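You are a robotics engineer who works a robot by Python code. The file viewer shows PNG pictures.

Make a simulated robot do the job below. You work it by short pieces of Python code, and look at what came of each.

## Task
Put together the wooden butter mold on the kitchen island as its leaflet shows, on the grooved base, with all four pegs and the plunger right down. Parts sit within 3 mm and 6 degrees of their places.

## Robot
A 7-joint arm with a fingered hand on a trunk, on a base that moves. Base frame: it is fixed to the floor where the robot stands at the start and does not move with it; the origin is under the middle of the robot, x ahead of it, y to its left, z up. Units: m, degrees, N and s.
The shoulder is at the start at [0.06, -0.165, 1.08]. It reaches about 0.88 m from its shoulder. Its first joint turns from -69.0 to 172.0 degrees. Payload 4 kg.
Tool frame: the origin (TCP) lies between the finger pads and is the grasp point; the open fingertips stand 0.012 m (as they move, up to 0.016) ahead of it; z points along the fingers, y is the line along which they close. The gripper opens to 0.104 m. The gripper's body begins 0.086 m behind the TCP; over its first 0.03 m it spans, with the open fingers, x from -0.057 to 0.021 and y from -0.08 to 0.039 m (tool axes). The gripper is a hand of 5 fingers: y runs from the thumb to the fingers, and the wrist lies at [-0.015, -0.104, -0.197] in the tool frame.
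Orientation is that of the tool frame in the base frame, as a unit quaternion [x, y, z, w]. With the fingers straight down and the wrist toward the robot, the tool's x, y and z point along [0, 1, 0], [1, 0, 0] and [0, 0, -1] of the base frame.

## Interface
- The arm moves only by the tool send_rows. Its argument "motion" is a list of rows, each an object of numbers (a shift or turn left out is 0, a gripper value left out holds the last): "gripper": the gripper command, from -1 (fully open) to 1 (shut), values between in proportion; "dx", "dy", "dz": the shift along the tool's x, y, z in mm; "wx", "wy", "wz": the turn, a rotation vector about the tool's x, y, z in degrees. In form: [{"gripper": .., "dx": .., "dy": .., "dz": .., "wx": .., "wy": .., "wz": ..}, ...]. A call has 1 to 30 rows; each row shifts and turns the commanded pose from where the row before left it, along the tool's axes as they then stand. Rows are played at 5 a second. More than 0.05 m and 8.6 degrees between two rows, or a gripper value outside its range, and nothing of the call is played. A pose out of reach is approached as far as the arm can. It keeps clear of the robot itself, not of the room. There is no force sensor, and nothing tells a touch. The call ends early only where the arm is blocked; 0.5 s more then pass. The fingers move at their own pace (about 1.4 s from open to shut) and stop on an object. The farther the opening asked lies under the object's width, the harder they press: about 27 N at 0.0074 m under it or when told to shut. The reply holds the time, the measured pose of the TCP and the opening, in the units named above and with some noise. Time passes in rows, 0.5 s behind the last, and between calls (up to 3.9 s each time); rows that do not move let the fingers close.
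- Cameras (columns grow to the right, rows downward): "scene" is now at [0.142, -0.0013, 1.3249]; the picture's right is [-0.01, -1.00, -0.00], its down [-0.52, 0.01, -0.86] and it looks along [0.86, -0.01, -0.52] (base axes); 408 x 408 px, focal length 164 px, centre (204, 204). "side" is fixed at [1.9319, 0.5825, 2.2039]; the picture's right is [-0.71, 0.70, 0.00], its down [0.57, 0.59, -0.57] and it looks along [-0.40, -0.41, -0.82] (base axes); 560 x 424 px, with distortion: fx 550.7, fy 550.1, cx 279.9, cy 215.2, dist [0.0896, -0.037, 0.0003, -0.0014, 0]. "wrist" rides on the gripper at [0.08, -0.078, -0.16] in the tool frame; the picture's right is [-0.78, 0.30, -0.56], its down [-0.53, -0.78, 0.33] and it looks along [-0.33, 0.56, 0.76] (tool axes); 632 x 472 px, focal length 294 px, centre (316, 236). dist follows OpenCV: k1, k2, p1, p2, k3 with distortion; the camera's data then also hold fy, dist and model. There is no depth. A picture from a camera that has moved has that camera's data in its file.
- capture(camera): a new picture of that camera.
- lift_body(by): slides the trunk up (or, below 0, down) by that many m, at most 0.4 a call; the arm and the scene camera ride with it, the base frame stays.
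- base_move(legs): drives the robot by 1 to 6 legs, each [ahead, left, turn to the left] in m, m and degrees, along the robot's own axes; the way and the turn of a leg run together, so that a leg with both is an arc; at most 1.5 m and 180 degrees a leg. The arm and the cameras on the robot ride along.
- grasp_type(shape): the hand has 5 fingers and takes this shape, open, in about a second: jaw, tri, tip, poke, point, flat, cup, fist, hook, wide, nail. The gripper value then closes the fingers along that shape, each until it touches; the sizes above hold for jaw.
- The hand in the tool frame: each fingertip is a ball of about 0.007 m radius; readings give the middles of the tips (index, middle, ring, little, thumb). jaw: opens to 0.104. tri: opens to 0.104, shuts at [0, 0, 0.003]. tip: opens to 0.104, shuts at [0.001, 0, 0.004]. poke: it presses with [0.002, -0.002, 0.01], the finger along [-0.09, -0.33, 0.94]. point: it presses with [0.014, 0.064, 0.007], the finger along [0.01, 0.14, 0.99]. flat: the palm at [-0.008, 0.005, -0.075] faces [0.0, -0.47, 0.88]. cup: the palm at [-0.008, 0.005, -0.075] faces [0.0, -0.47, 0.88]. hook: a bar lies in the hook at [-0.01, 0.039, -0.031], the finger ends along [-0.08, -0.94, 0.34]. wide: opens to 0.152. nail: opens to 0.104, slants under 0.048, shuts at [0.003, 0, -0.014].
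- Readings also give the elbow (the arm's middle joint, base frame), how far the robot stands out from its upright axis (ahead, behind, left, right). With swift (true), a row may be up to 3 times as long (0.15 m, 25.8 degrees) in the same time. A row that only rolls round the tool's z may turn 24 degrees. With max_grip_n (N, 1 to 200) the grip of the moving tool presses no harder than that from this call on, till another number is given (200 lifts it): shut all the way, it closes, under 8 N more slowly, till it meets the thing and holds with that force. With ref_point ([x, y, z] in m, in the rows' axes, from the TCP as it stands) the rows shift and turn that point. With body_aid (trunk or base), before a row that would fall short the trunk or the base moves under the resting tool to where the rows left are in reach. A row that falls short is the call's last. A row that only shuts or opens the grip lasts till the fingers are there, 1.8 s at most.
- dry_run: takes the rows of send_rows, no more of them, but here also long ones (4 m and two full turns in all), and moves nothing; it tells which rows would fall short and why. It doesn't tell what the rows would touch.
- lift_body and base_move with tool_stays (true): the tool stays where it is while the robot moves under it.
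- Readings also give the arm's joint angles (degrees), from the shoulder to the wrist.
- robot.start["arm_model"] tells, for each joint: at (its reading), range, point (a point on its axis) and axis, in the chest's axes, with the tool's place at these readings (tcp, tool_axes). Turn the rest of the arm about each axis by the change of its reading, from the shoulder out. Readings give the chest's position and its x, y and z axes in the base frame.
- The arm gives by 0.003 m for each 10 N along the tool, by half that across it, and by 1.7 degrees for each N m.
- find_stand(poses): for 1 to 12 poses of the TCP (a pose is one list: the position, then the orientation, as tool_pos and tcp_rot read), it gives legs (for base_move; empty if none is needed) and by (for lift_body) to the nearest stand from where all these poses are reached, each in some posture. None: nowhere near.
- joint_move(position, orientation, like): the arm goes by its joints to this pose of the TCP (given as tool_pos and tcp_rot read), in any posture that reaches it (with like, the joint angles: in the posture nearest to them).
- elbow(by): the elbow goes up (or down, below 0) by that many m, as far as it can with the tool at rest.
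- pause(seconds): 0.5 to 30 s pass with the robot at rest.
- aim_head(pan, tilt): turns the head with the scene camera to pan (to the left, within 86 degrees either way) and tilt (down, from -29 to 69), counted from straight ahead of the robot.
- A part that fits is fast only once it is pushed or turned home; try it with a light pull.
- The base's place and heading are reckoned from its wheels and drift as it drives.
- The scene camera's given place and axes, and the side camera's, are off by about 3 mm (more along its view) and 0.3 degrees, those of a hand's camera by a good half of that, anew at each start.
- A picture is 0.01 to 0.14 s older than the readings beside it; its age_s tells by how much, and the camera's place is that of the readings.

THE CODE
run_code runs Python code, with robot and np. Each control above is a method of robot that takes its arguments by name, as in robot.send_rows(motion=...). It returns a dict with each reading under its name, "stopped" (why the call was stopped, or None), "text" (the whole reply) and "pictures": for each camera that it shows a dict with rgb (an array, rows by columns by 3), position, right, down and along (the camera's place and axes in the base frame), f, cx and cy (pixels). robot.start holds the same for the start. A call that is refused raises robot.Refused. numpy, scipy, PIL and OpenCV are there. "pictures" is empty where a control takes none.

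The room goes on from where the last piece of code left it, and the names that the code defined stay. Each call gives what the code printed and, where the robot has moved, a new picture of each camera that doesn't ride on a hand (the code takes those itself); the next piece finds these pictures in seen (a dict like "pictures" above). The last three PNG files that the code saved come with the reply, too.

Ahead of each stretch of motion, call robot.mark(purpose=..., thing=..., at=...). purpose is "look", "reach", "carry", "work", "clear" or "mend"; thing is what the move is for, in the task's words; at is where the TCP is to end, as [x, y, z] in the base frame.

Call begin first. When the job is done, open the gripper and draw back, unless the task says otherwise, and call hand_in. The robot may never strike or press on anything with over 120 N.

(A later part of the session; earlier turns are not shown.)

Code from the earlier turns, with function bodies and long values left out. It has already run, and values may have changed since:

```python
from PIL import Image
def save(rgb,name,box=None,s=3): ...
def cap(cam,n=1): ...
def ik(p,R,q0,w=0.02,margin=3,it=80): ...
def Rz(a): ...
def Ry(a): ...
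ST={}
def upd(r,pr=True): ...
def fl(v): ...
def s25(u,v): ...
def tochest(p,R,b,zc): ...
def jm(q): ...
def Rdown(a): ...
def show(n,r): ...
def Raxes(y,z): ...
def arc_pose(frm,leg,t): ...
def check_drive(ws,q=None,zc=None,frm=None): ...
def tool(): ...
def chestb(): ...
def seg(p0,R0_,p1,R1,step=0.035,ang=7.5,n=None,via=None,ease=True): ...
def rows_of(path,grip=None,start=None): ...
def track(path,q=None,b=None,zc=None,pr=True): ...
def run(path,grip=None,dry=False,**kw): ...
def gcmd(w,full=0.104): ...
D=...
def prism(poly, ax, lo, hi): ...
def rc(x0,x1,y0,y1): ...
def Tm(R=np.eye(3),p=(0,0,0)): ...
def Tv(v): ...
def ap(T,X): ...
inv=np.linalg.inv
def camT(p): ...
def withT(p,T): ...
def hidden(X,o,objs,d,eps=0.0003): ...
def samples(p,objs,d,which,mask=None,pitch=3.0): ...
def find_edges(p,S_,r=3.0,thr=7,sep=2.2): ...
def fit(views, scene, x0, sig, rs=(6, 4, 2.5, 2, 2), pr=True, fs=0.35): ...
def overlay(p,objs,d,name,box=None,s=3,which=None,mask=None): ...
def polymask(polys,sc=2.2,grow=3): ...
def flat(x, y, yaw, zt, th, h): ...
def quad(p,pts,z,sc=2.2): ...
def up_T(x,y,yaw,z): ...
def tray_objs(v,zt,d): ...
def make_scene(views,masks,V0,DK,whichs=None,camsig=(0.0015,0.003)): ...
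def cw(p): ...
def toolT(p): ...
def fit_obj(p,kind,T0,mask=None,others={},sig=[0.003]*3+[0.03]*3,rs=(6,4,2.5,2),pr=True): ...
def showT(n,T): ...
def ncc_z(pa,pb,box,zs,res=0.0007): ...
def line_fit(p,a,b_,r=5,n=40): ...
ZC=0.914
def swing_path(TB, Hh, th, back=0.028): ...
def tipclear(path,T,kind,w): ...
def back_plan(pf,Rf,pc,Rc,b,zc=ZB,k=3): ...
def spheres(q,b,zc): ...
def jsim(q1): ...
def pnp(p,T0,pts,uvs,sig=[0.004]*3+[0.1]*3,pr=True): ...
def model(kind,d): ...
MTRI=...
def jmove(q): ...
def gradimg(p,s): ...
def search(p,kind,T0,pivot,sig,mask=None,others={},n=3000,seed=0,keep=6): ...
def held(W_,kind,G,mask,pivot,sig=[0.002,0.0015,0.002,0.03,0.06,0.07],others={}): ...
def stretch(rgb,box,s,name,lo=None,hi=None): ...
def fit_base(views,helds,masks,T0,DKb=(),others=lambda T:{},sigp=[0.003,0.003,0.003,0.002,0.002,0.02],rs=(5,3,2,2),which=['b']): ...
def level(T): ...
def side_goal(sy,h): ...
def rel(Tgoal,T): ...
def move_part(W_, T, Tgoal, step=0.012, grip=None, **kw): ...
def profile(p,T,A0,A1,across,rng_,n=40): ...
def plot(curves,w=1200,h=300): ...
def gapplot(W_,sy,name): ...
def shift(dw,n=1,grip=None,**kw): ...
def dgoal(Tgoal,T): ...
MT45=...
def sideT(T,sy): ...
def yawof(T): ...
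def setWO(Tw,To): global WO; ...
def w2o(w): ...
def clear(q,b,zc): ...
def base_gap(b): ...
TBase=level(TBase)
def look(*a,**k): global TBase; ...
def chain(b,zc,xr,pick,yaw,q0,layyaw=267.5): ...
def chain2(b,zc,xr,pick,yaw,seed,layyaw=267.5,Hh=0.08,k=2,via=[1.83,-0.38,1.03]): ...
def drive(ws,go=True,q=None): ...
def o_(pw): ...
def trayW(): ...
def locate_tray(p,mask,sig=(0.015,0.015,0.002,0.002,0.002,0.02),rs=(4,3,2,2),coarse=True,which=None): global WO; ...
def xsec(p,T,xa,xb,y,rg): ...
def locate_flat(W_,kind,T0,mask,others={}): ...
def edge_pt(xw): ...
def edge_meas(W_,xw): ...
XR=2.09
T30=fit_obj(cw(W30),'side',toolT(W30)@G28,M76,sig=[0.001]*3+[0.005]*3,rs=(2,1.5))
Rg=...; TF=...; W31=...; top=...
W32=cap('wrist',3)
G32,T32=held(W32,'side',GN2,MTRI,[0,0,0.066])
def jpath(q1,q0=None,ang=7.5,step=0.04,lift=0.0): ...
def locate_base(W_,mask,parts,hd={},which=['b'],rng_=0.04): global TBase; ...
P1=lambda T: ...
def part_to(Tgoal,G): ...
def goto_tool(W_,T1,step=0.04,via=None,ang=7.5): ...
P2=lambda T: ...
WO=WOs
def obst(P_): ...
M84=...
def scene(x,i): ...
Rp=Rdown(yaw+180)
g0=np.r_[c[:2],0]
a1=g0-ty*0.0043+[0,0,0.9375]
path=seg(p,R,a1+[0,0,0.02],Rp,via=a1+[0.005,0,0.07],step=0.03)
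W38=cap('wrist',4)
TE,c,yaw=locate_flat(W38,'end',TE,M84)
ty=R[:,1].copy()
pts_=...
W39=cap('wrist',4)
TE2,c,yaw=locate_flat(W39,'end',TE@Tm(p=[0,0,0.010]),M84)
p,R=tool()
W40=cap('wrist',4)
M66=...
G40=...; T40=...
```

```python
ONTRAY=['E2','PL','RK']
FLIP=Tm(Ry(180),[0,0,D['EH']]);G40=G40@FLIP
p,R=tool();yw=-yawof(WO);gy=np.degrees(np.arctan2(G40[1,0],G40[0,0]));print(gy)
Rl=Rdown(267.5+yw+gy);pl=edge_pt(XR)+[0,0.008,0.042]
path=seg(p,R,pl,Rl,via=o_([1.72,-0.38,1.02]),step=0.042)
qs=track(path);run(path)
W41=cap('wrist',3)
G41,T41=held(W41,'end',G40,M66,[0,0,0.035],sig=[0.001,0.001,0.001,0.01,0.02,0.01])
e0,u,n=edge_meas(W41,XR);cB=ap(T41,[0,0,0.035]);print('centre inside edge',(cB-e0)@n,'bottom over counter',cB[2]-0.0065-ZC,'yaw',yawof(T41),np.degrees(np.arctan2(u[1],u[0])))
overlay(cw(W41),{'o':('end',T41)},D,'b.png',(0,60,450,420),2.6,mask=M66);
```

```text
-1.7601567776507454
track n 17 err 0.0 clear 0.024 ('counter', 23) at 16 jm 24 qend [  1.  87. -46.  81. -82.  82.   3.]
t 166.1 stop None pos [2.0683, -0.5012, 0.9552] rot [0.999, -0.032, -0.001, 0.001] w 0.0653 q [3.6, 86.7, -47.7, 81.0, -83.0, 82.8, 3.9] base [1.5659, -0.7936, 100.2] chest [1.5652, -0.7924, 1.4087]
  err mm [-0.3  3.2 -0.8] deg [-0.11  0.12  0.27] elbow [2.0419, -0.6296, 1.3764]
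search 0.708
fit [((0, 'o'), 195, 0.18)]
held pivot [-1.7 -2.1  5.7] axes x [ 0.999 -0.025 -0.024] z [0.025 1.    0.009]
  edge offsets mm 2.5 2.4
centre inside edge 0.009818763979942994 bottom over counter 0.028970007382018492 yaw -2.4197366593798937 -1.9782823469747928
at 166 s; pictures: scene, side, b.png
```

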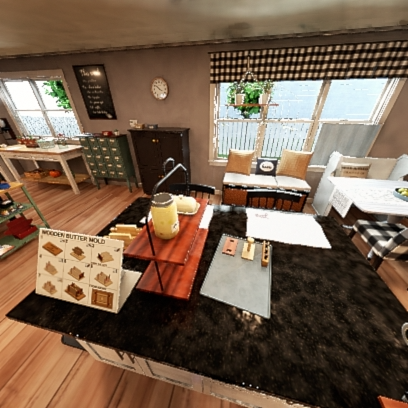

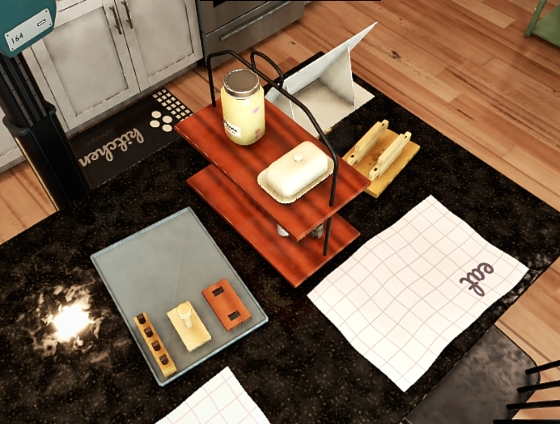

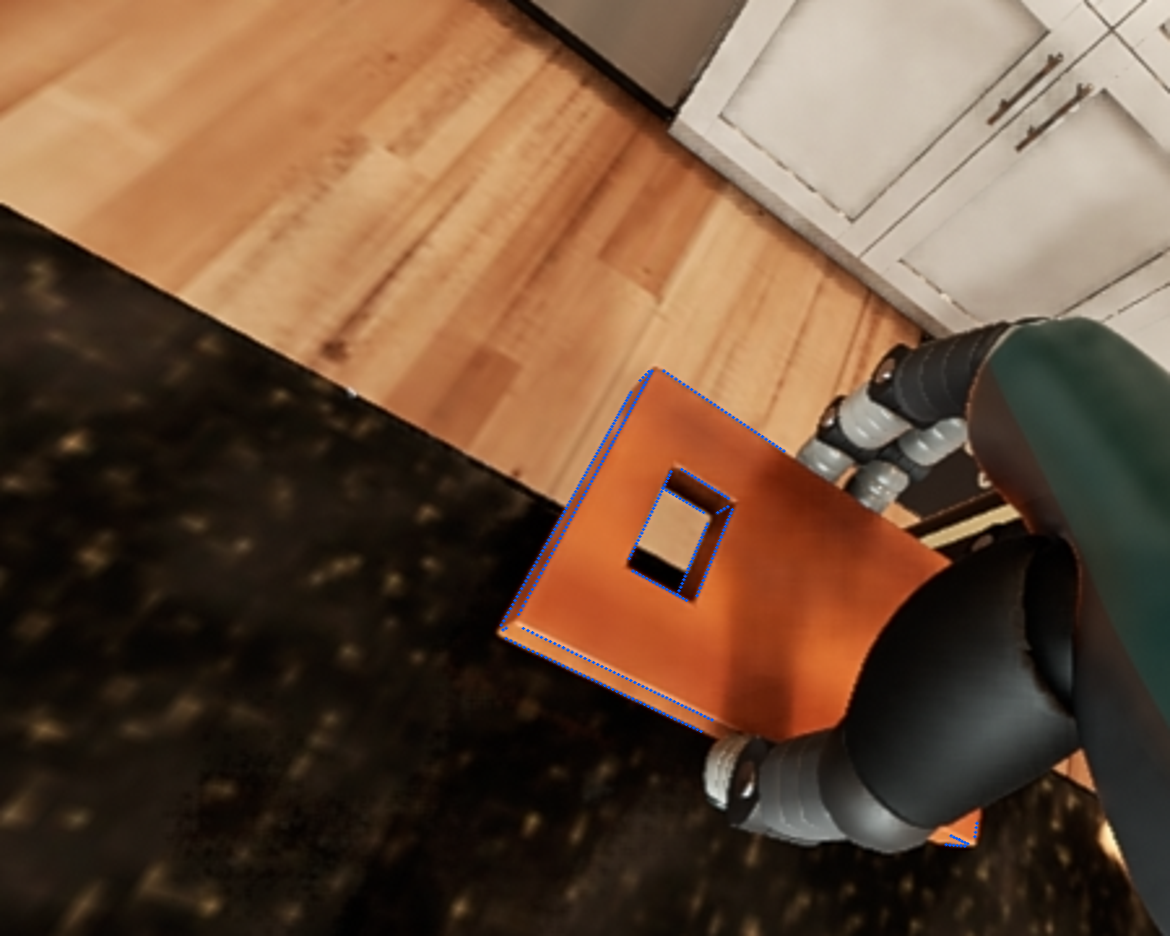

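```python
def lay_and_swing(W_,T,G,e0,u,n,name):
    global T30,top,Rg,TF,W31
    cB=ap(T,[0,0,0.035]);cg=e0+u*((cB-e0)@u)+n*0.0105
    Tg=flat(cg[0],cg[1],np.arctan2(-n[1],-n[0]),ZC+0.0002,D['ET'],D['EH'])
    move_part(W_,T,Tg,step=0.012)
    W30=cap('wrist',3)
    T30=fit_obj(cw(W30),'end',toolT(W30)@G,M66,sig=[0.001]*3+[0.01]*3,rs=(2,1.5))
    e0,u,n=edge_meas(W30,XR);cB=ap(T30,[0,0,0.035]);ins=(cB-e0)@n;print('centre inside edge',ins,'bottom over counter',cB[2]-0.0065-ZC)
    if not 0.0085<ins<0.013: return False
    path,top,Rg=swing_path(T30,D['EH'],D['ET']);qs=track(path);print(np.round(qs[::3]))
    robot.mark(purpose='reach',thing=name+', regrip at its top edge',at=fl(top))
    p,R=tool()
    run([(p,R)]+path,grip=[gcmd(0.088)]*9+[gcmd(0.046)]*(len(path)-8))
    W31=cap('wrist',4)
    up=T30[:3,2].copy();up[2]=0;up/=np.linalg.norm(up)
    TF=flat(cB[0],cB[1],np.arctan2(up[1],up[0]),ZC,D['ET'],D['EH'])
    overlay(cw(W31),{'o':('end',TF)},D,'a.png',(100,170,420,420),4,mask=MT45);return True
print(lay_and_swing(W41,T41,G41,e0,u,n,'first end board'))
```

```text
t 167.4 stop None pos [2.0694, -0.5012, 0.9267] rot [1.0, -0.028, -0.012, 0.004] w 0.0653 q [4.7, 81.6, -47.6, 75.3, -85.5, 83.9, 0.6] base [1.5659, -0.7936, 100.2] chest [1.5641, -0.7933, 1.409]
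  err mm [ 0.9 -0.6  0.3] deg [ 0.26 -0.04  0.03] elbow [2.0367, -0.6281, 1.3455]
fit [((0, 'o'), 196, 0.13)]
  edge offsets mm 3.0 2.7
centre inside edge 0.01069246879002583 bottom over counter 0.002207455617796339
track n 15 err 0.0001 clear 0.007 ('counter', 23) at 0 jm 31 qend [-18.  80. -88.  87. -77. -70.  -3.]
[[  4.  83. -48.  77. -84.  84.   1.]
 [ -4.  97. -53.  91. -75.  60.   2.]
 [ -6. 107. -71. 104. -72.  16.  -0.]
 [-15. 103. -80. 106. -72. -25.  -3.]
 [-16.  89. -88.  96. -75. -57.  -4.]]
t 172.4 stop None pos [2.0663, -0.5615, 0.9217] rot [0.709, -0.013, 0.013, -0.705] w 0.0462 q [-8.8, 80.4, -98.7, 87.2, -75.4, -71.3, -3.2] base [1.5659, -0.7936, 100.2] chest [1.5656, -0.7943, 1.4089]
  err mm [-0.3  0.4  1.2] deg [-0.32  0.01  0.06] elbow [2.0377, -0.6609, 1.3332]
True
at 172 s; pictures: scene, side, a.png
```

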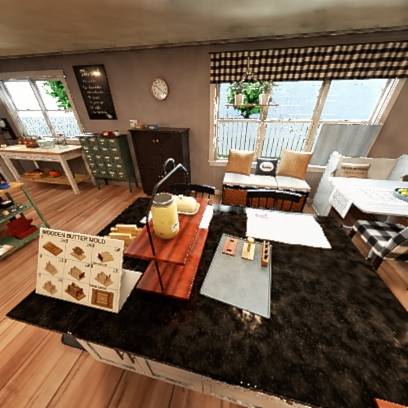

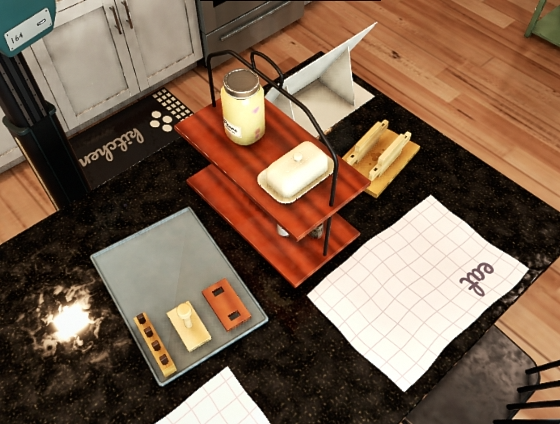

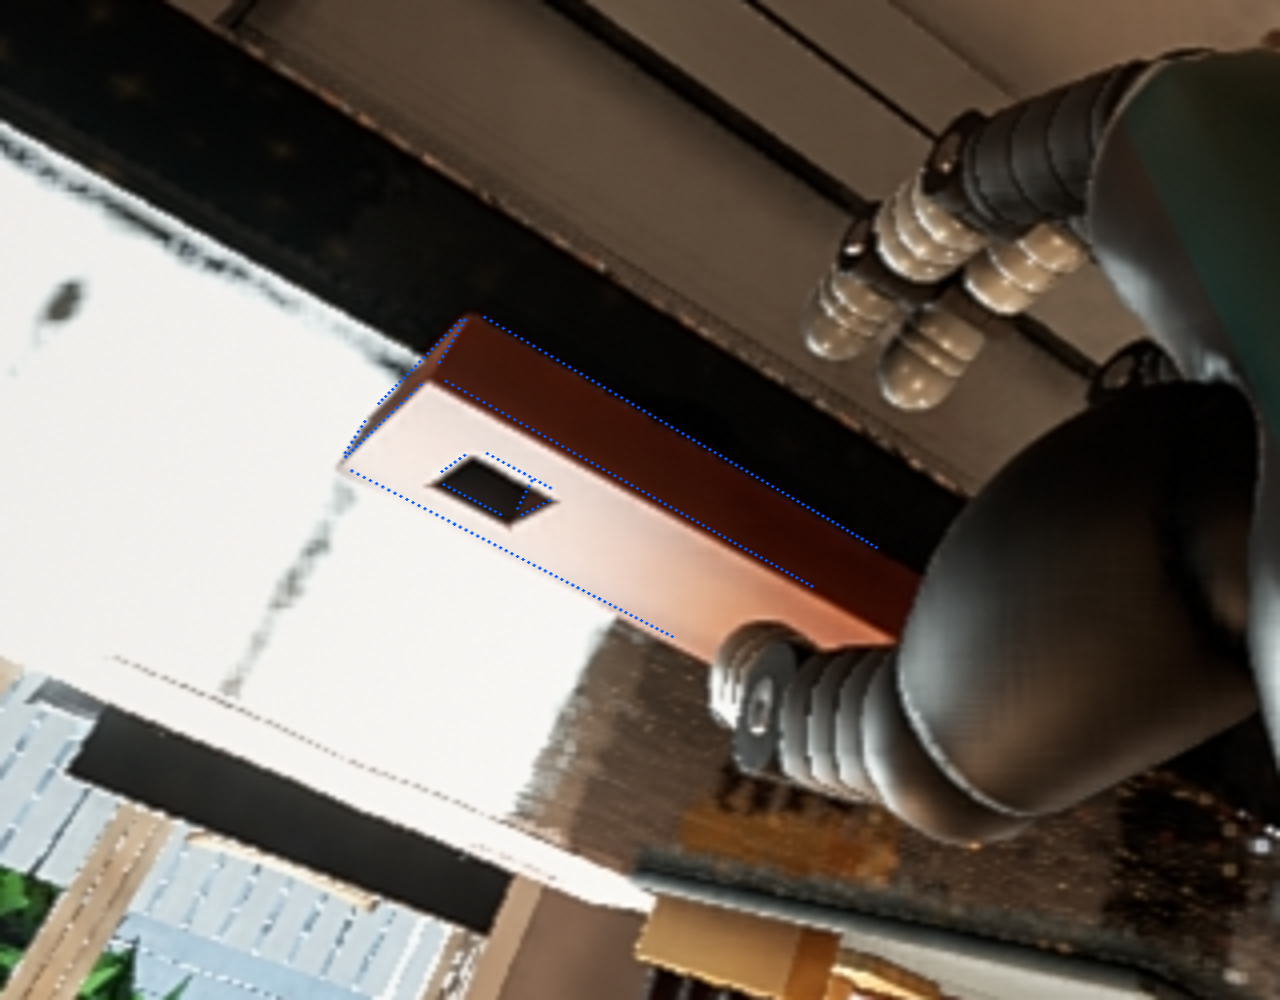

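```python
D['ET']=0.014
def pinch_end(name):
    global W32,G32,T32
    p,R=tool()
    g=top+Rg[:,2]*0.010;g[2]=ZC+0.007+0.0012
    run(seg(p,R,g,Rg,n=3),grip=gcmd(0.03))
    r=upd(robot.send_rows(motion=[{'gripper':1}],max_grip_n=14));print(ST['fingertips'])
    robot.mark(purpose='carry',thing=name,at=fl(o_([1.02,0.01,0.995])))
    p,R=tool()
    run(seg(p,R,p+[0,-0.025,0.095],R,n=4,via=p+[0,0,0.04]));print(ST['fingertips'])
    W32=cap('wrist',3)
    G32,T32=held(W32,'end',Tm(np.diag([1,-1,-1.]),[0.001,-0.002,0.06]),MTRI,[0,0,0.056])
    overlay(cw(W32),{'o':('end',T32)},D,'a.png',(120,190,430,390),4,mask=MTRI)
pinch_end('first end board')
HELD_END=np.array([[x,0,z,0.01] for x,z in[(-0.06,0.052),(0.06,0.052),(0,0.052),(-0.06,0),(0.06,0)]])
WOs=WO.copy();WO=np.eye(4);HELD=np.zeros((0,4))
for b in [(1.1,-0.72,177),(1.0,-0.715,177)]:
  print(b)
  for pf in ([1.065,0.014,0.995],[0.84,-0.012,0.995]):
    back_plan(np.array(pf),Rdown(6.8),np.array([0.97,-0.03,1.29]),Rdown(6.8),b,1.41,k=4);print()
WO=WOs
```

```text
t 173.7 stop None pos [2.0684, -0.5233, 0.9211] rot [-0.706, 0.014, -0.012, 0.708] w 0.0303 q [-5.6, 81.7, -96.1, 87.5, -75.3, -65.9, -3.4] base [1.5659, -0.7936, 100.2] chest [1.5656, -0.7943, 1.4089]
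  err mm [ 2.3  0.5 -1.1] deg [0.17 0.16 0.06] elbow [2.0399, -0.6594, 1.3393]
t 175.4 stop None pos [2.0679, -0.5233, 0.9201] rot [-0.707, 0.015, -0.013, 0.707] w 0.0065 q [-5.7, 81.7, -96.1, 87.4, -75.3, -65.9, -3.4] base [1.5659, -0.7936, 100.2] chest [1.566, -0.7948, 1.4089]
[[0.0087, 0.0099, 0.0047], [-0.0081, 0.0087, 0.004], [-0.0256, -0.0066, -0.0593], [-0.0364, -0.0076, -0.0659], [-0.0001, -0.014, 0.0033]]
t 177.0 stop None pos [2.0666, -0.5488, 1.0147] rot [-0.706, 0.015, -0.013, 0.708] w 0.0066 q [-9.5, 96.1, -98.6, 104.0, -77.6, -72.3, -4.2] base [1.5659, -0.7936, 100.2] chest [1.5658, -0.7939, 1.4088]
  err mm [-1.3 -0.5 -0.4] deg [ 0.16 -0.   -0.  ] elbow [2.0431, -0.6437, 1.423]
[[0.0086, 0.0103, 0.0041], [-0.0081, 0.0087, 0.004], [-0.0248, -0.0033, -0.066], [-0.0368, -0.0059, -0.0706], [-0.0001, -0.014, 0.0033]]
search 0.668
fit [((0, 'o'), 133, 0.13)]
held pivot [-0.1 -2.6  4.3] axes x [ 1.    -0.008 -0.006] z [-0.006  0.001 -1.   ]
(1.1, -0.72, 177)
   [-60 106 -32  61 -47  50 -51] 0.063 -> [-25 143 -62  80 -31  69 -64] min clear 0.083 jm 4
   [-31  98 -43  61 -67  58 -44] 0.063 -> [-15 138 -57  80 -45  75 -55] min clear 0.083 jm 9
   [  0  96 -66  61 -76  63 -43] 0.063 -> [  4 129 -50  80 -66  89 -46] min clear 0.083 jm 18
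   [ 30  95 -92  61 -81  66 -42] 0.063 -> [ 34 115 -49  80 -91 110 -41] min clear 0.083 jm 5
   [  60   96 -117   61  -86   69  -42] 0.063 -> [ 36 114 -50  80 -92 112 -41] min clear 0.072 jm 3
   [  92   99 -139   61  -94   74  -42] 0.063 -> [ 36 114 -50  80 -92 112 -41] min clear 0.039 jm 3

   [  28   56   -3   37 -160  106  -52] 0.002 -> [ -63   71   79   77 -130  112  -56] min clear 0.013 jm 3
   [  32   63  -31   37 -134  101  -45] 0.03 -> [ 12 125 -49  80 -74  95 -44] min clear 0.053 jm 8
   [  44   68  -61   37 -113   95  -41] 0.052 -> [ 36 114 -50  80 -92 112 -42] min clear 0.078 jm 3
   [ 59  69 -93  37 -95  90 -40] 0.063 -> [ 36 114 -50  80 -93 112 -42] min clear 0.092 jm 3
   [  73   67 -125   37  -77   83  -40] 0.063 -> [ 36 114 -50  80 -93 112 -42] min clear 0.093 jm 3

(1.0, -0.715, 177)
   [-62 106 -49  66 -27  36 -67] 0.063 -> [-18 144 -77  88 -33  59 -70] min clear 0.083 jm 3
   [-34 101 -63  66 -47  41 -56] 0.063 -> [-18 144 -77  88 -32  59 -70] min clear 0.083 jm 3
   [ -4 100 -84  66 -60  46 -51] 0.063 -> [  0 140 -71  88 -54  69 -58] min clear 0.083 jm 7
   [  27  100 -107   66  -70   51  -48] 0.063 -> [ 24 133 -68  88 -75  87 -49] min clear 0.083 jm 14
   [  59  103 -126   66  -83   58  -46] 0.063 -> [ 48 127 -68  88 -92 105 -47] min clear 0.083 jm 10
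   [  89  111 -136   66 -101   70  -46] 0.063 -> [  59  124  -69   88 -100  112  -48] min clear 0.083 jm 3
   [ 114  122 -133   66 -125   85  -53] 0.06 -> [ 59 124 -69  88 -99 112 -48] min clear 0.059 jm 3
   [ 135  132 -123   66 -151   97  -65] 0.003 -> [ 59 124 -69  88 -99 112 -48] min clear 0.017 jm 3

   [ -15   75   -2   60 -118   97  -37] 0.062 -> [ -63   51   90   93 -141  112  -68] min clear 0.061 jm 3
   [ -12   64   14   60 -138  105  -44] 0.022 -> [ -63   51   90   93 -141  112  -68] min clear 0.037 jm 3
   [  -7   82  -24   60 -104   89  -34] 0.063 -> [  3 139 -71  88 -57  71 -56] min clear 0.092 jm 8
   [ 10  85 -47  60 -98  86 -34] 0.063 -> [ 16 136 -68  88 -68  81 -51] min clear 0.093 jm 11
   [ 36  86 -77  60 -94  83 -33] 0.063 -> [ 41 129 -67  88 -87  99 -47] min clear 0.093 jm 16
   [  63   86 -107   60  -91   81  -33] 0.063 -> [  59  124  -69   88 -100  112  -48] min clear 0.093 jm 3
   [  88   84 -137   60  -86   78  -33] 0.063 -> [  59  124  -69   88 -100  112  -48] min clear 0.092 jm 3
at 177 s; pictures: scene, side, a.png
```

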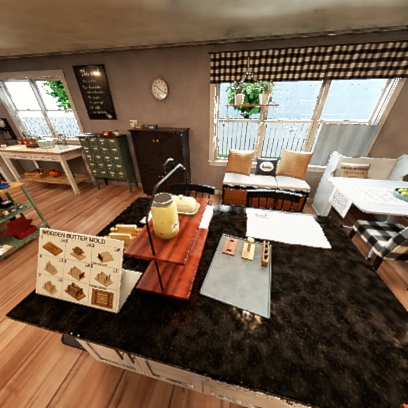

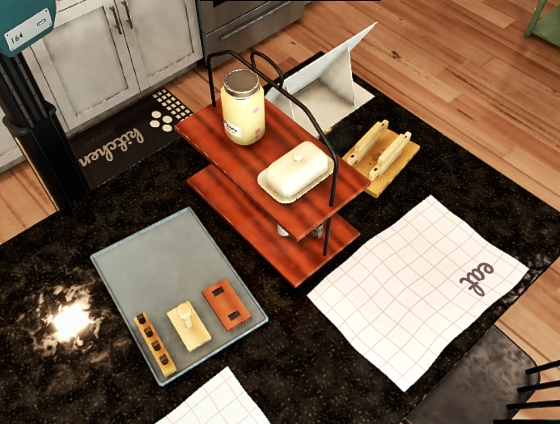

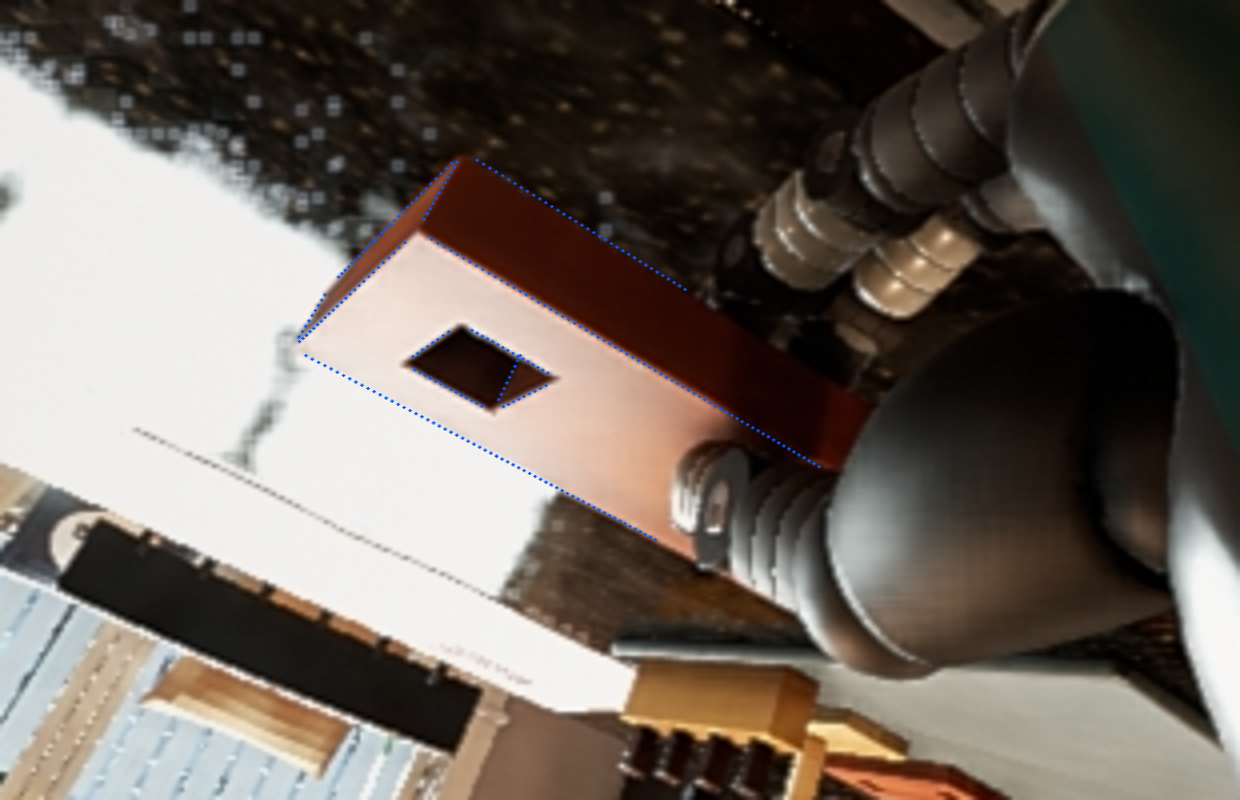

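```python
BSE=(1.06,-0.718,177.)
qe,e=ik(*tochest([0.97,-0.03,1.29],Rdown(6.8),BSE,1.41),[5,133,-58,84,-62,80,-51]);print(qe,e)
HELD=HELD_END
path=jpath(qe,lift=0.03);qs=track(path);print(np.round(qs[::3]));run(path,dry=True)
GOE=[(1.38,-1.18,133),(1.08,-1.17,168),BSE]
legs=check_drive([w2o(w) for w in GOE],frm=chestb()[0],q=qe)
```

```text
[  3.8925 133.7374 -59.0526  83.5989 -61.7986  81.6757 -49.5742] 1.704076591826062e-06
track n 15 err 0.0291 clear 0.034 ('counter', 22) at 2 jm 3 qend [ -57.  144.  -85.   74. -161.  -68.   79.]
[[  -9.   97.  -97.  104.  -77.  -68.   -6.]
 [  -8.  107.  -89.  102.  -75.  -40.  -13.]
 [ -10.  116.  -79.   98.  -83.  -10.   -8.]
 [ -57.  138.  -70.   92. -118.  -28.   49.]
 [ -53.  144.  -79.   82. -161.  -51.   82.]]
every row is in reach
fingertips at the last pose, as now bent (base frame): [[2.224, -0.554, 1.283], [2.207, -0.56, 1.283], [2.187, -0.552, 1.353], [2.176, -0.555, 1.358], [2.207, -0.534, 1.284]]
leg [-0.248  0.357 32.905] min clear 0.307 ('counter', 25) at 2 base gap 0.063 ymin -1.171
leg [ 0.27   0.141 35.   ] min clear 0.067 ('arch', 16) at 13 base gap 0.393 ymin -1.171
leg [ 0.079 -0.446  9.   ] min clear 0.042 ('leaf', 26) at 11 base gap 0.035 ymin -1.163
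at 177 s; pictures: scene, side
```

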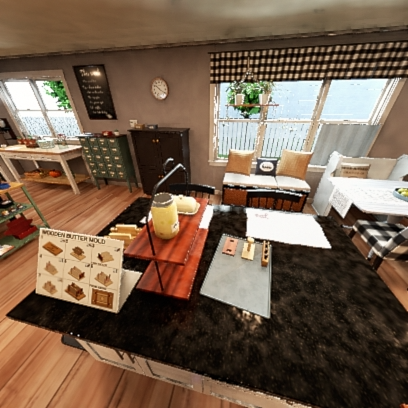

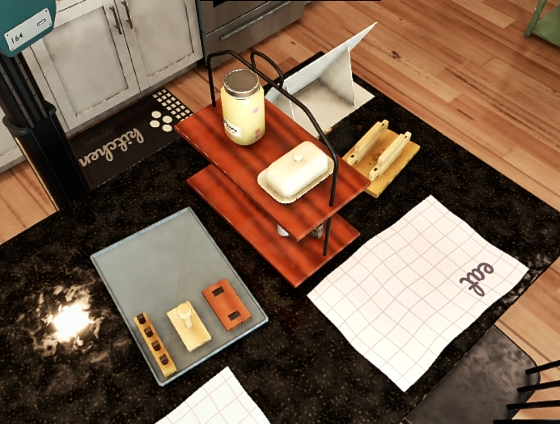

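```python
jsim(qe)
try: jmove(qe)
except robot.Refused as ex:
    print(ex);path=jpath(qe);track(path);run(path)
print(ST['fingertips'])
legs=check_drive([w2o(w) for w in GOE],frm=chestb()[0])
```

```text
[ 2.068 -0.549  1.017] 0.048 ('counter', 22)
[ 2.104 -0.527  1.   ] 0.027 ('counter', 22)
[ 2.144 -0.511  0.998] 0.025 ('counter', 22)
[ 2.184 -0.503  1.013] 0.033 ('counter', 24)
[ 2.218 -0.501  1.044] 0.055 ('counter', 24)
[ 2.24  -0.506  1.089] 0.097 ('counter', 24)
[ 2.248 -0.517  1.147] 0.155 ('counter', 24)
[ 2.24  -0.531  1.214] 0.227 ('counter', 24)
[ 2.214 -0.547  1.289] 0.307 ('counter', 25)
it found no way there; nothing moved
track n 16 err 0.0001 clear 0.02 ('counter', 22) at 3 jm 13 qend [  2. 134. -60.  84. -60.  80. -50.]
t 181.3 stop None pos [2.2112, -0.5464, 1.2867] rot [0.984, 0.176, -0.002, -0.001] w 0.0066 q [3.9, 134.5, -59.6, 84.2, -61.2, 81.0, -49.9] base [1.5659, -0.7936, 100.2] chest [1.5656, -0.7941, 1.4084]
  err mm [-2.4  0.4  1. ] deg [ 0.12 -0.01  0.06] elbow [1.9617, -0.6643, 1.6379]
[[0.0086, 0.0103, 0.0041], [-0.0081, 0.0087, 0.004], [-0.0248, -0.0033, -0.066], [-0.0368, -0.0059, -0.0706], [-0.0001, -0.014, 0.0033]]
leg [-0.248  0.357 32.9  ] min clear 0.309 ('counter', 25) at 3 base gap 0.063 ymin -1.171
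leg [ 0.27   0.141 35.   ] min clear 0.07 ('arch', 16) at 13 base gap 0.393 ymin -1.171
leg [ 0.079 -0.446  9.   ] min clear 0.043 ('leaf', 24) at 14 base gap 0.035 ymin -1.163
at 181 s; pictures: scene, side
```

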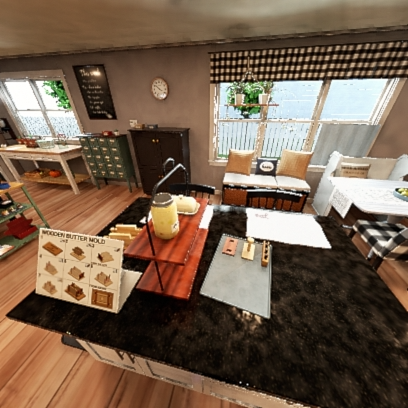

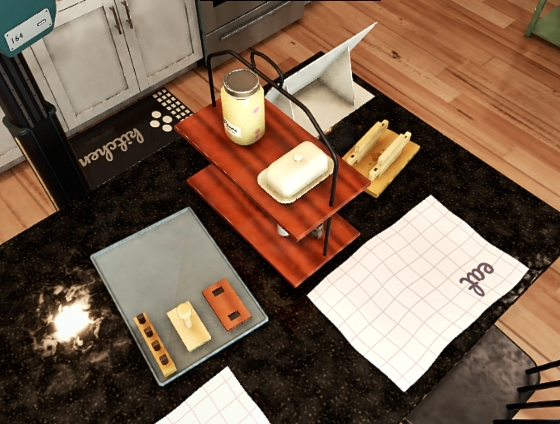

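```python
upd(robot.base_move(legs=legs));print(ST['fingertips'])
W42=cap('wrist',4)
G42,T42=held(W42,'end',G32,MTRI,[0,0,0.056])
o=locate_base(W42,MTRI,P2,{'o':('end',T42)},which=['b','s1','s2'])
overlay(cw(W42),o,D,'a.png',(30,140,420,472),3.2,mask=MTRI);
```

```text
t 190.1 stop None pos [0.9435, -0.0199, 1.2876] rot [0.661, 0.75, -0.001, 0.002] w 0.006 q [3.8, 134.4, -59.5, 84.2, -61.4, 81.2, -49.7] base [1.0372, -0.7134, 177.2] chest [1.0383, -0.7062, 1.4083]
[[0.0088, 0.0093, 0.0046], [-0.0077, 0.0097, 0.0037], [-0.0248, -0.0033, -0.066], [-0.0368, -0.0059, -0.0706], [-0.0001, -0.014, 0.0033]]
search 0.685
fit [((0, 'o'), 137, 0.17)]
held pivot [ 0.  -1.3  7.2] axes x [ 0.999 -0.03  -0.035] z [-0.034  0.011 -0.999]
  coarse 0.78 0 -0.012 0.002
fit [((0, 'b'), 208, 0.11), ((0, 's1'), 117, 0.23), ((0, 's2'), 156, 0.37)]
  base p [916.5   9.5 934.3] axes x [ 0.991  0.131 -0.   ] y [-0.131  0.991 -0.004] z [-0.     0.004  1.   ]
  robot in world [ 1.064 -0.716] 176.7
at 190 s; pictures: scene, side, a.png
```

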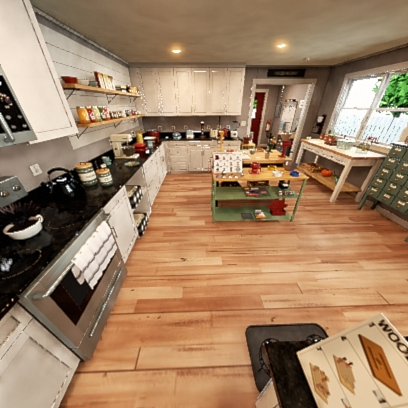

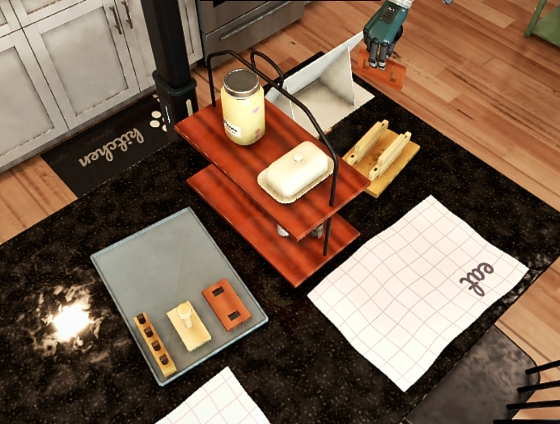

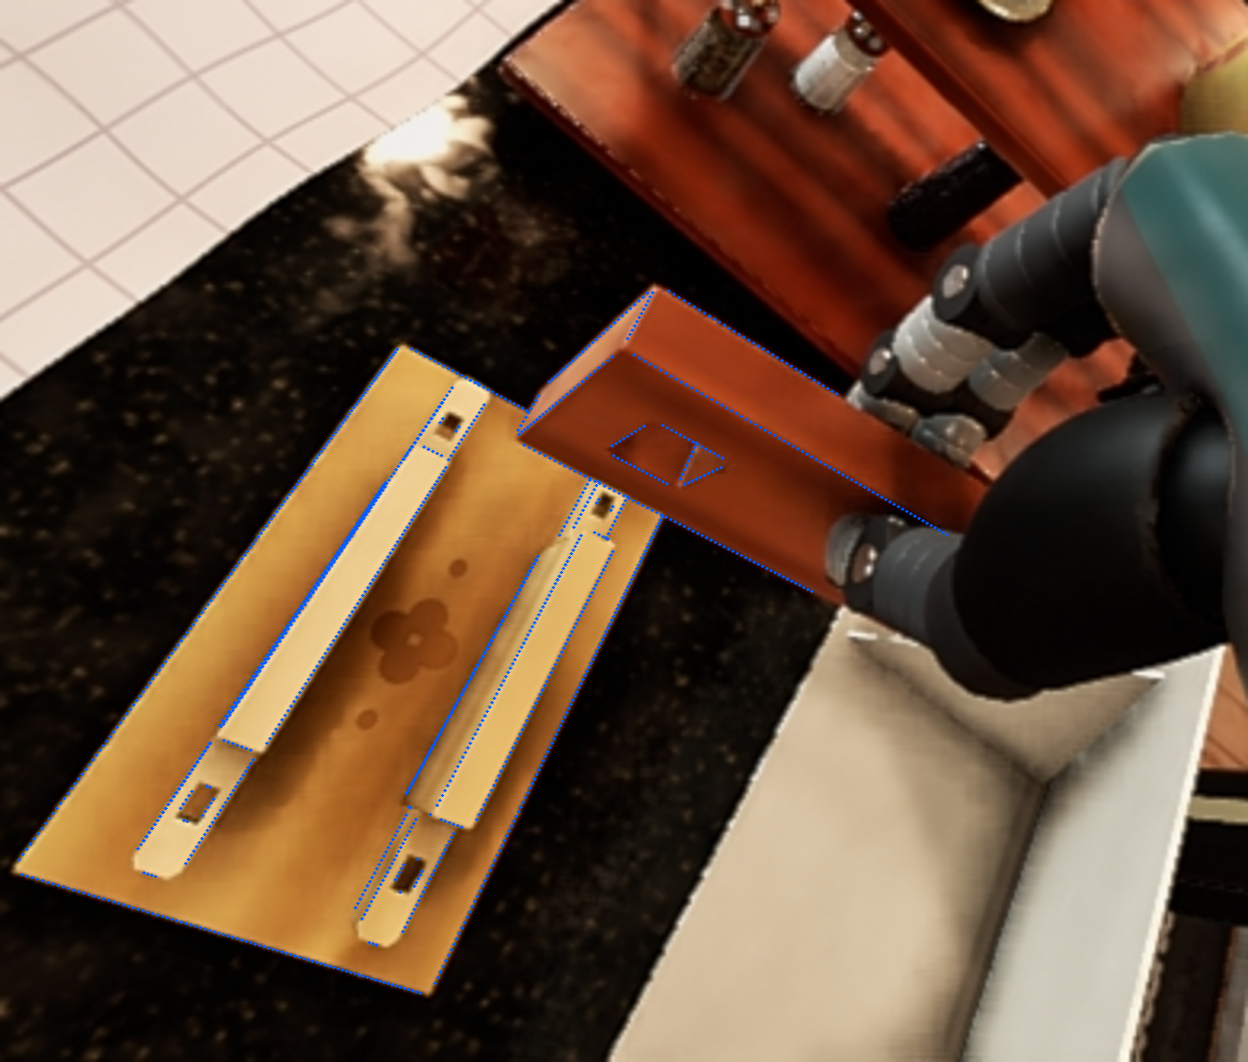

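```python
import inspect, time
W43=cap('wrist',6)
o={'b':('base',TBase)};o.update(P2(TBase));o['o']=('end',toolT(W43)@G42)
overlay(cw(W43),o,D,'a.png',None,2,mask=MTRI)
save(W43['rgb'],'b.png',None,2)
showT('G42',G42);showT('G32',G32);print(tool(),ST['fingertips'],ST['opening'] if 'opening' in ST else ST.keys())
```

```text
G42 p [ 2.  -2.  63.2] axes x [ 0.999 -0.03  -0.035] y [-0.03  -0.999 -0.01 ] z [-0.034  0.011 -0.999]
G32 p [ 0.3 -2.6 60.3] axes x [ 1.    -0.008 -0.006] y [-0.008 -1.    -0.001] z [-0.006  0.001 -1.   ]
(array([ 0.9435, -0.0199,  1.2876]), array([[-0.1256,  0.9921,  0.0017],
       [ 0.9921,  0.1257, -0.0041],
       [-0.0043,  0.0011, -1.    ]])) [[0.0088, 0.0093, 0.0046], [-0.0077, 0.0097, 0.0037], [-0.0248, -0.0033, -0.066], [-0.0368, -0.0059, -0.0706], [-0.0001, -0.014, 0.0033]] dict_keys(['stopped', 'time_s', 'tool_pos', 'tcp_rot', 'gripper_width', 'shape', 'fingertips', 'joint angles', 'elbow', 'trunk travel left (down, up)', 'robot x, y, heading', 'stands out', 'chest position', 'chest axes', 'head pan, tilt', "joints allow a turn about the tool's z of"])
at 190 s; pictures: a.png, b.png
```

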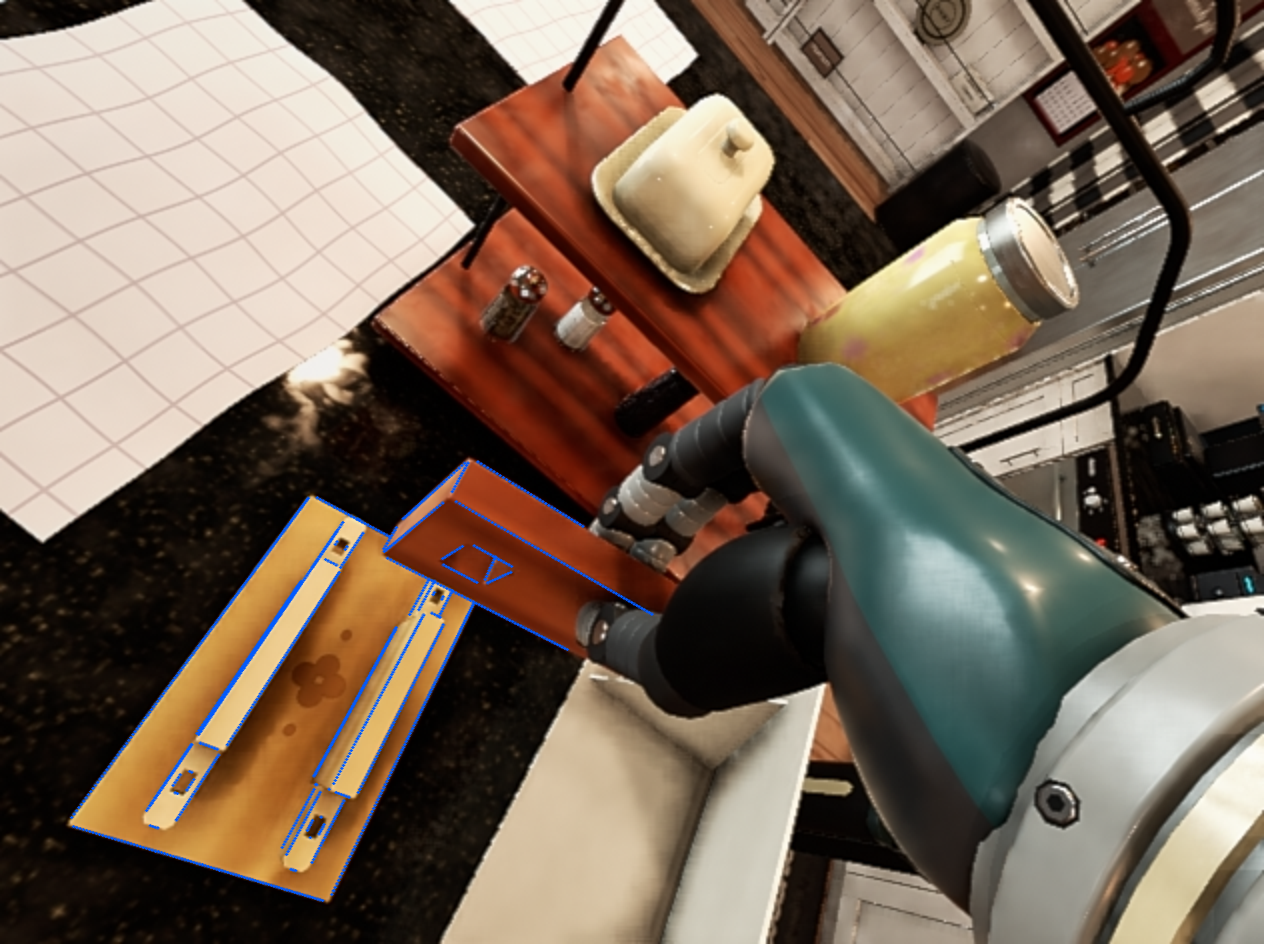

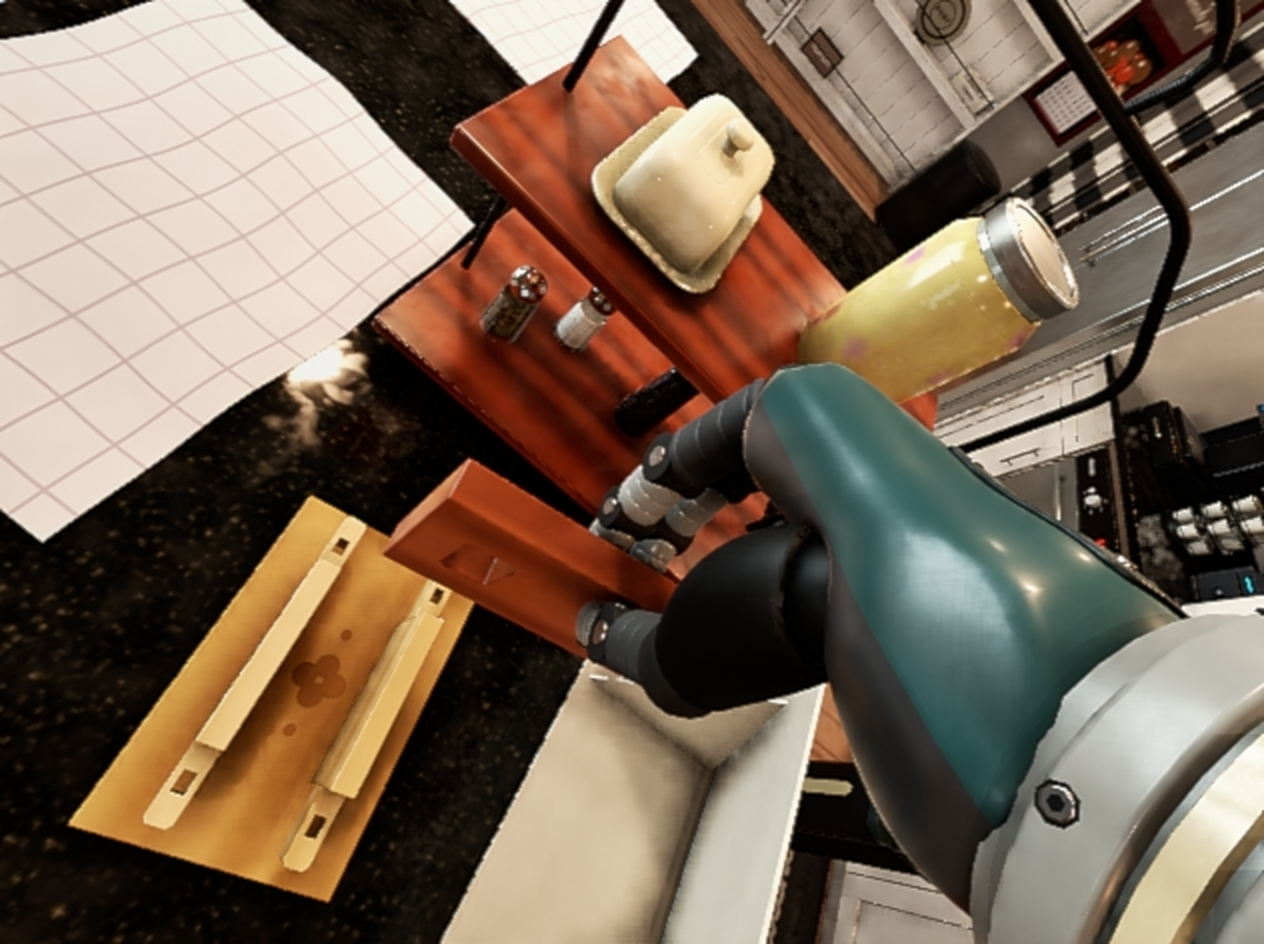

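```python
def refit(W_,G0,y0=-0.00225,sy=0.0003,others={}):
    Pv=Tm(p=[0,0,0.056]);G=G0.copy();G[1,3]+=y0-ap(G,[0,0,0.056])[1]
    Tt=toolT(W_);p=cw(W_)
    def scene(x,i):
        o=dict(others);o['o']=('end',Tt@G@Pv@Tv(x)@inv(Pv));return p,o,D,['o'],MTRI
    x=fit([p],scene,np.zeros(6),[0.003,sy,0.003,0.03,0.05,0.03],rs=(3,2,1.5));G=G@Pv@Tv(x)@inv(Pv)
    print('pivot',np.round(ap(G,[0,0,0.056])*1000,2),'x',np.round(G[:3,0],3),'z',np.round(G[:3,2],3),'sd',np.round(fit.sd,4));return G
Ga=refit(W32,G32);Gb=refit(W43,G42);Gc=refit(W42,G42)
box=(180,215,360,345)
ims=[]
for W_,G in((W32,Ga),(W43,Gb)):
    a=overlay(cw(W_),{'o':('end',toolT(W_)@G)},D,None,box,4,mask=MTRI)
    b=np.array(Image.fromarray(W_['rgb'].astype(np.uint8)).crop(box).resize((720,520),Image.BICUBIC))
    ims.append(np.hstack([a,b]))
Image.fromarray(np.vstack(ims)).save('a.png')
```

```text
fit [((0, 'o'), 133, 0.13)]
pivot [-0.1  -2.41  4.63] x [ 1.    -0.009 -0.006] z [-0.006  0.001 -1.   ] sd [0.0001 0.0003 0.0008 0.0026 0.0033 0.0032]
fit [((0, 'o'), 138, 0.17)]
pivot [ 0.1  -1.58  6.74] x [ 0.999 -0.029 -0.034] z [-0.034  0.009 -0.999] sd [0.0002 0.0004 0.0009 0.0028 0.0043 0.003 ]
fit [((0, 'o'), 138, 0.17)]
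pivot [ 0.1  -1.58  6.75] x [ 0.999 -0.029 -0.034] z [-0.034  0.009 -0.999] sd [0.0002 0.0004 0.0009 0.0028 0.0043 0.003 ]
at 190 s; pictures: a.png
```

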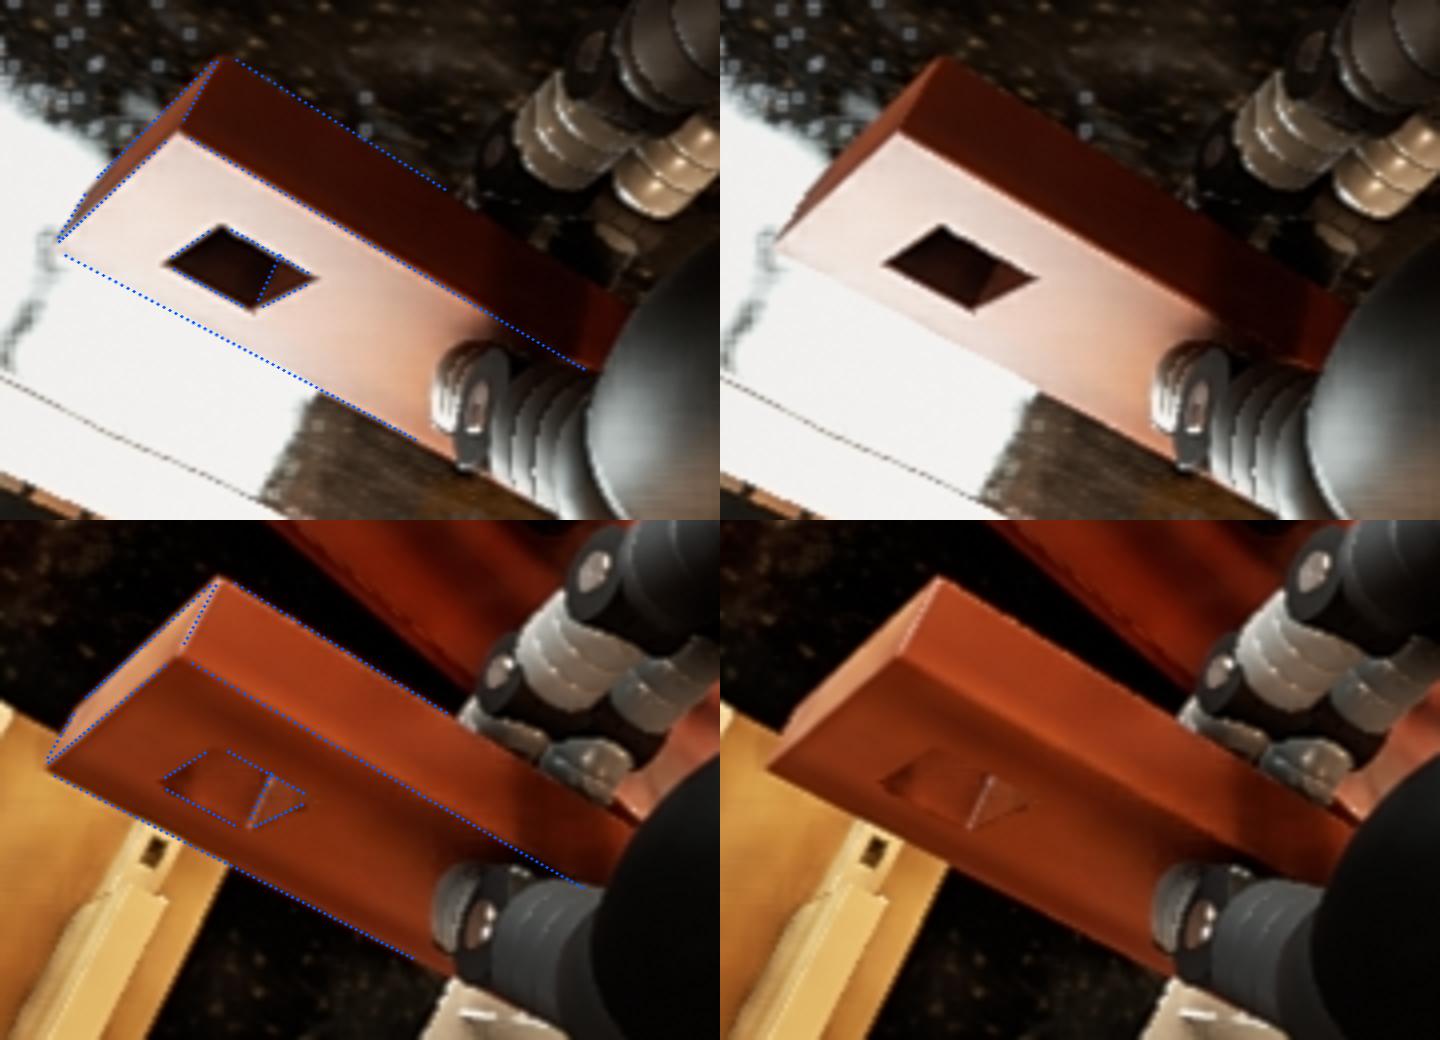

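```python
GE=Gb
def end_goal(sx,xc,h,y=0): return TBase@Tm(Rz(90),[sx*xc,y,h])
Tg=part_to(end_goal(1,0.121,0.008),GE)
p,R=tool()
path=goto_tool(W43,Tg,step=0.04,via=[Tg[0,3],Tg[1,3],1.17])
qs=track(path);print(np.round(qs[::2]))
for xc in (0.114,0.067):
    T=part_to(end_goal(1,xc,0.0),GE);qq=track([(T[:3,3],T[:3,:3])],q=qs[-1])
print(np.round([a[0] for a in path],3))
```

```text
track n 10 err 0.0 clear 0.022 ('counter', 25) at 9 jm 14 qend [  4.  98. -77.  62. -69.  60. -48.]
[[  4. 133. -61.  84. -62.  80. -50.]
 [  5. 127. -68.  82. -64.  73. -50.]
 [  6. 120. -73.  78. -66.  68. -50.]
 [  5. 111. -76.  72. -67.  63. -49.]
 [  4. 101. -77.  65. -68.  60. -48.]]
track n 1 err 0.0 clear 0.013 ('counter', 25) at 0 jm 50 qend [  4.  97. -76.  61. -70.  61. -47.]
track n 1 err 0.0001 clear 0.013 ('counter', 25) at 0 jm 47 qend [  6.  95. -68.  61. -78.  68. -42.]
[[ 0.954 -0.015  1.274]
 [ 0.972 -0.006  1.247]
 [ 0.989  0.002  1.219]
 [ 1.002  0.009  1.189]
 [ 1.014  0.015  1.158]
 [ 1.023  0.019  1.126]
 [ 1.03   0.023  1.093]
 [ 1.034  0.025  1.059]
 [ 1.036  0.027  1.024]
 [ 1.037  0.027  1.006]]
at 190 s; pictures: none, as the robot has not moved
```

```python
robot.mark(purpose='carry',thing='first end board',at=fl(part_to(end_goal(1,0.067,0),GE)[:3,3]))
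run(path)
W44=cap('wrist',5)
o={'b':('base',TBase)};o.update(P2(TBase));o['o']=('end',toolT(W44)@GE)
overlay(cw(W44),o,D,'a.png',(0,180,400,472),3.5,mask=MTRI)
save(W44['rgb'],'b.png',(0,180,400,472),3.5)
```

```text
t 193.2 stop None pos [1.0373, 0.0274, 1.0035] rot [0.669, 0.743, -0.005, 0.014] w 0.0059 q [3.0, 98.5, -76.7, 62.4, -68.8, 59.7, -47.4] base [1.0372, -0.7133, 177.2] chest [1.0391, -0.7054, 1.4078]
  err mm [ 0.7  0.3 -2.4] deg [ 0.31 -0.02 -0.03] elbow [0.9963, -0.2053, 1.4415]
at 193 s; pictures: scene, side, a.png, b.png
```

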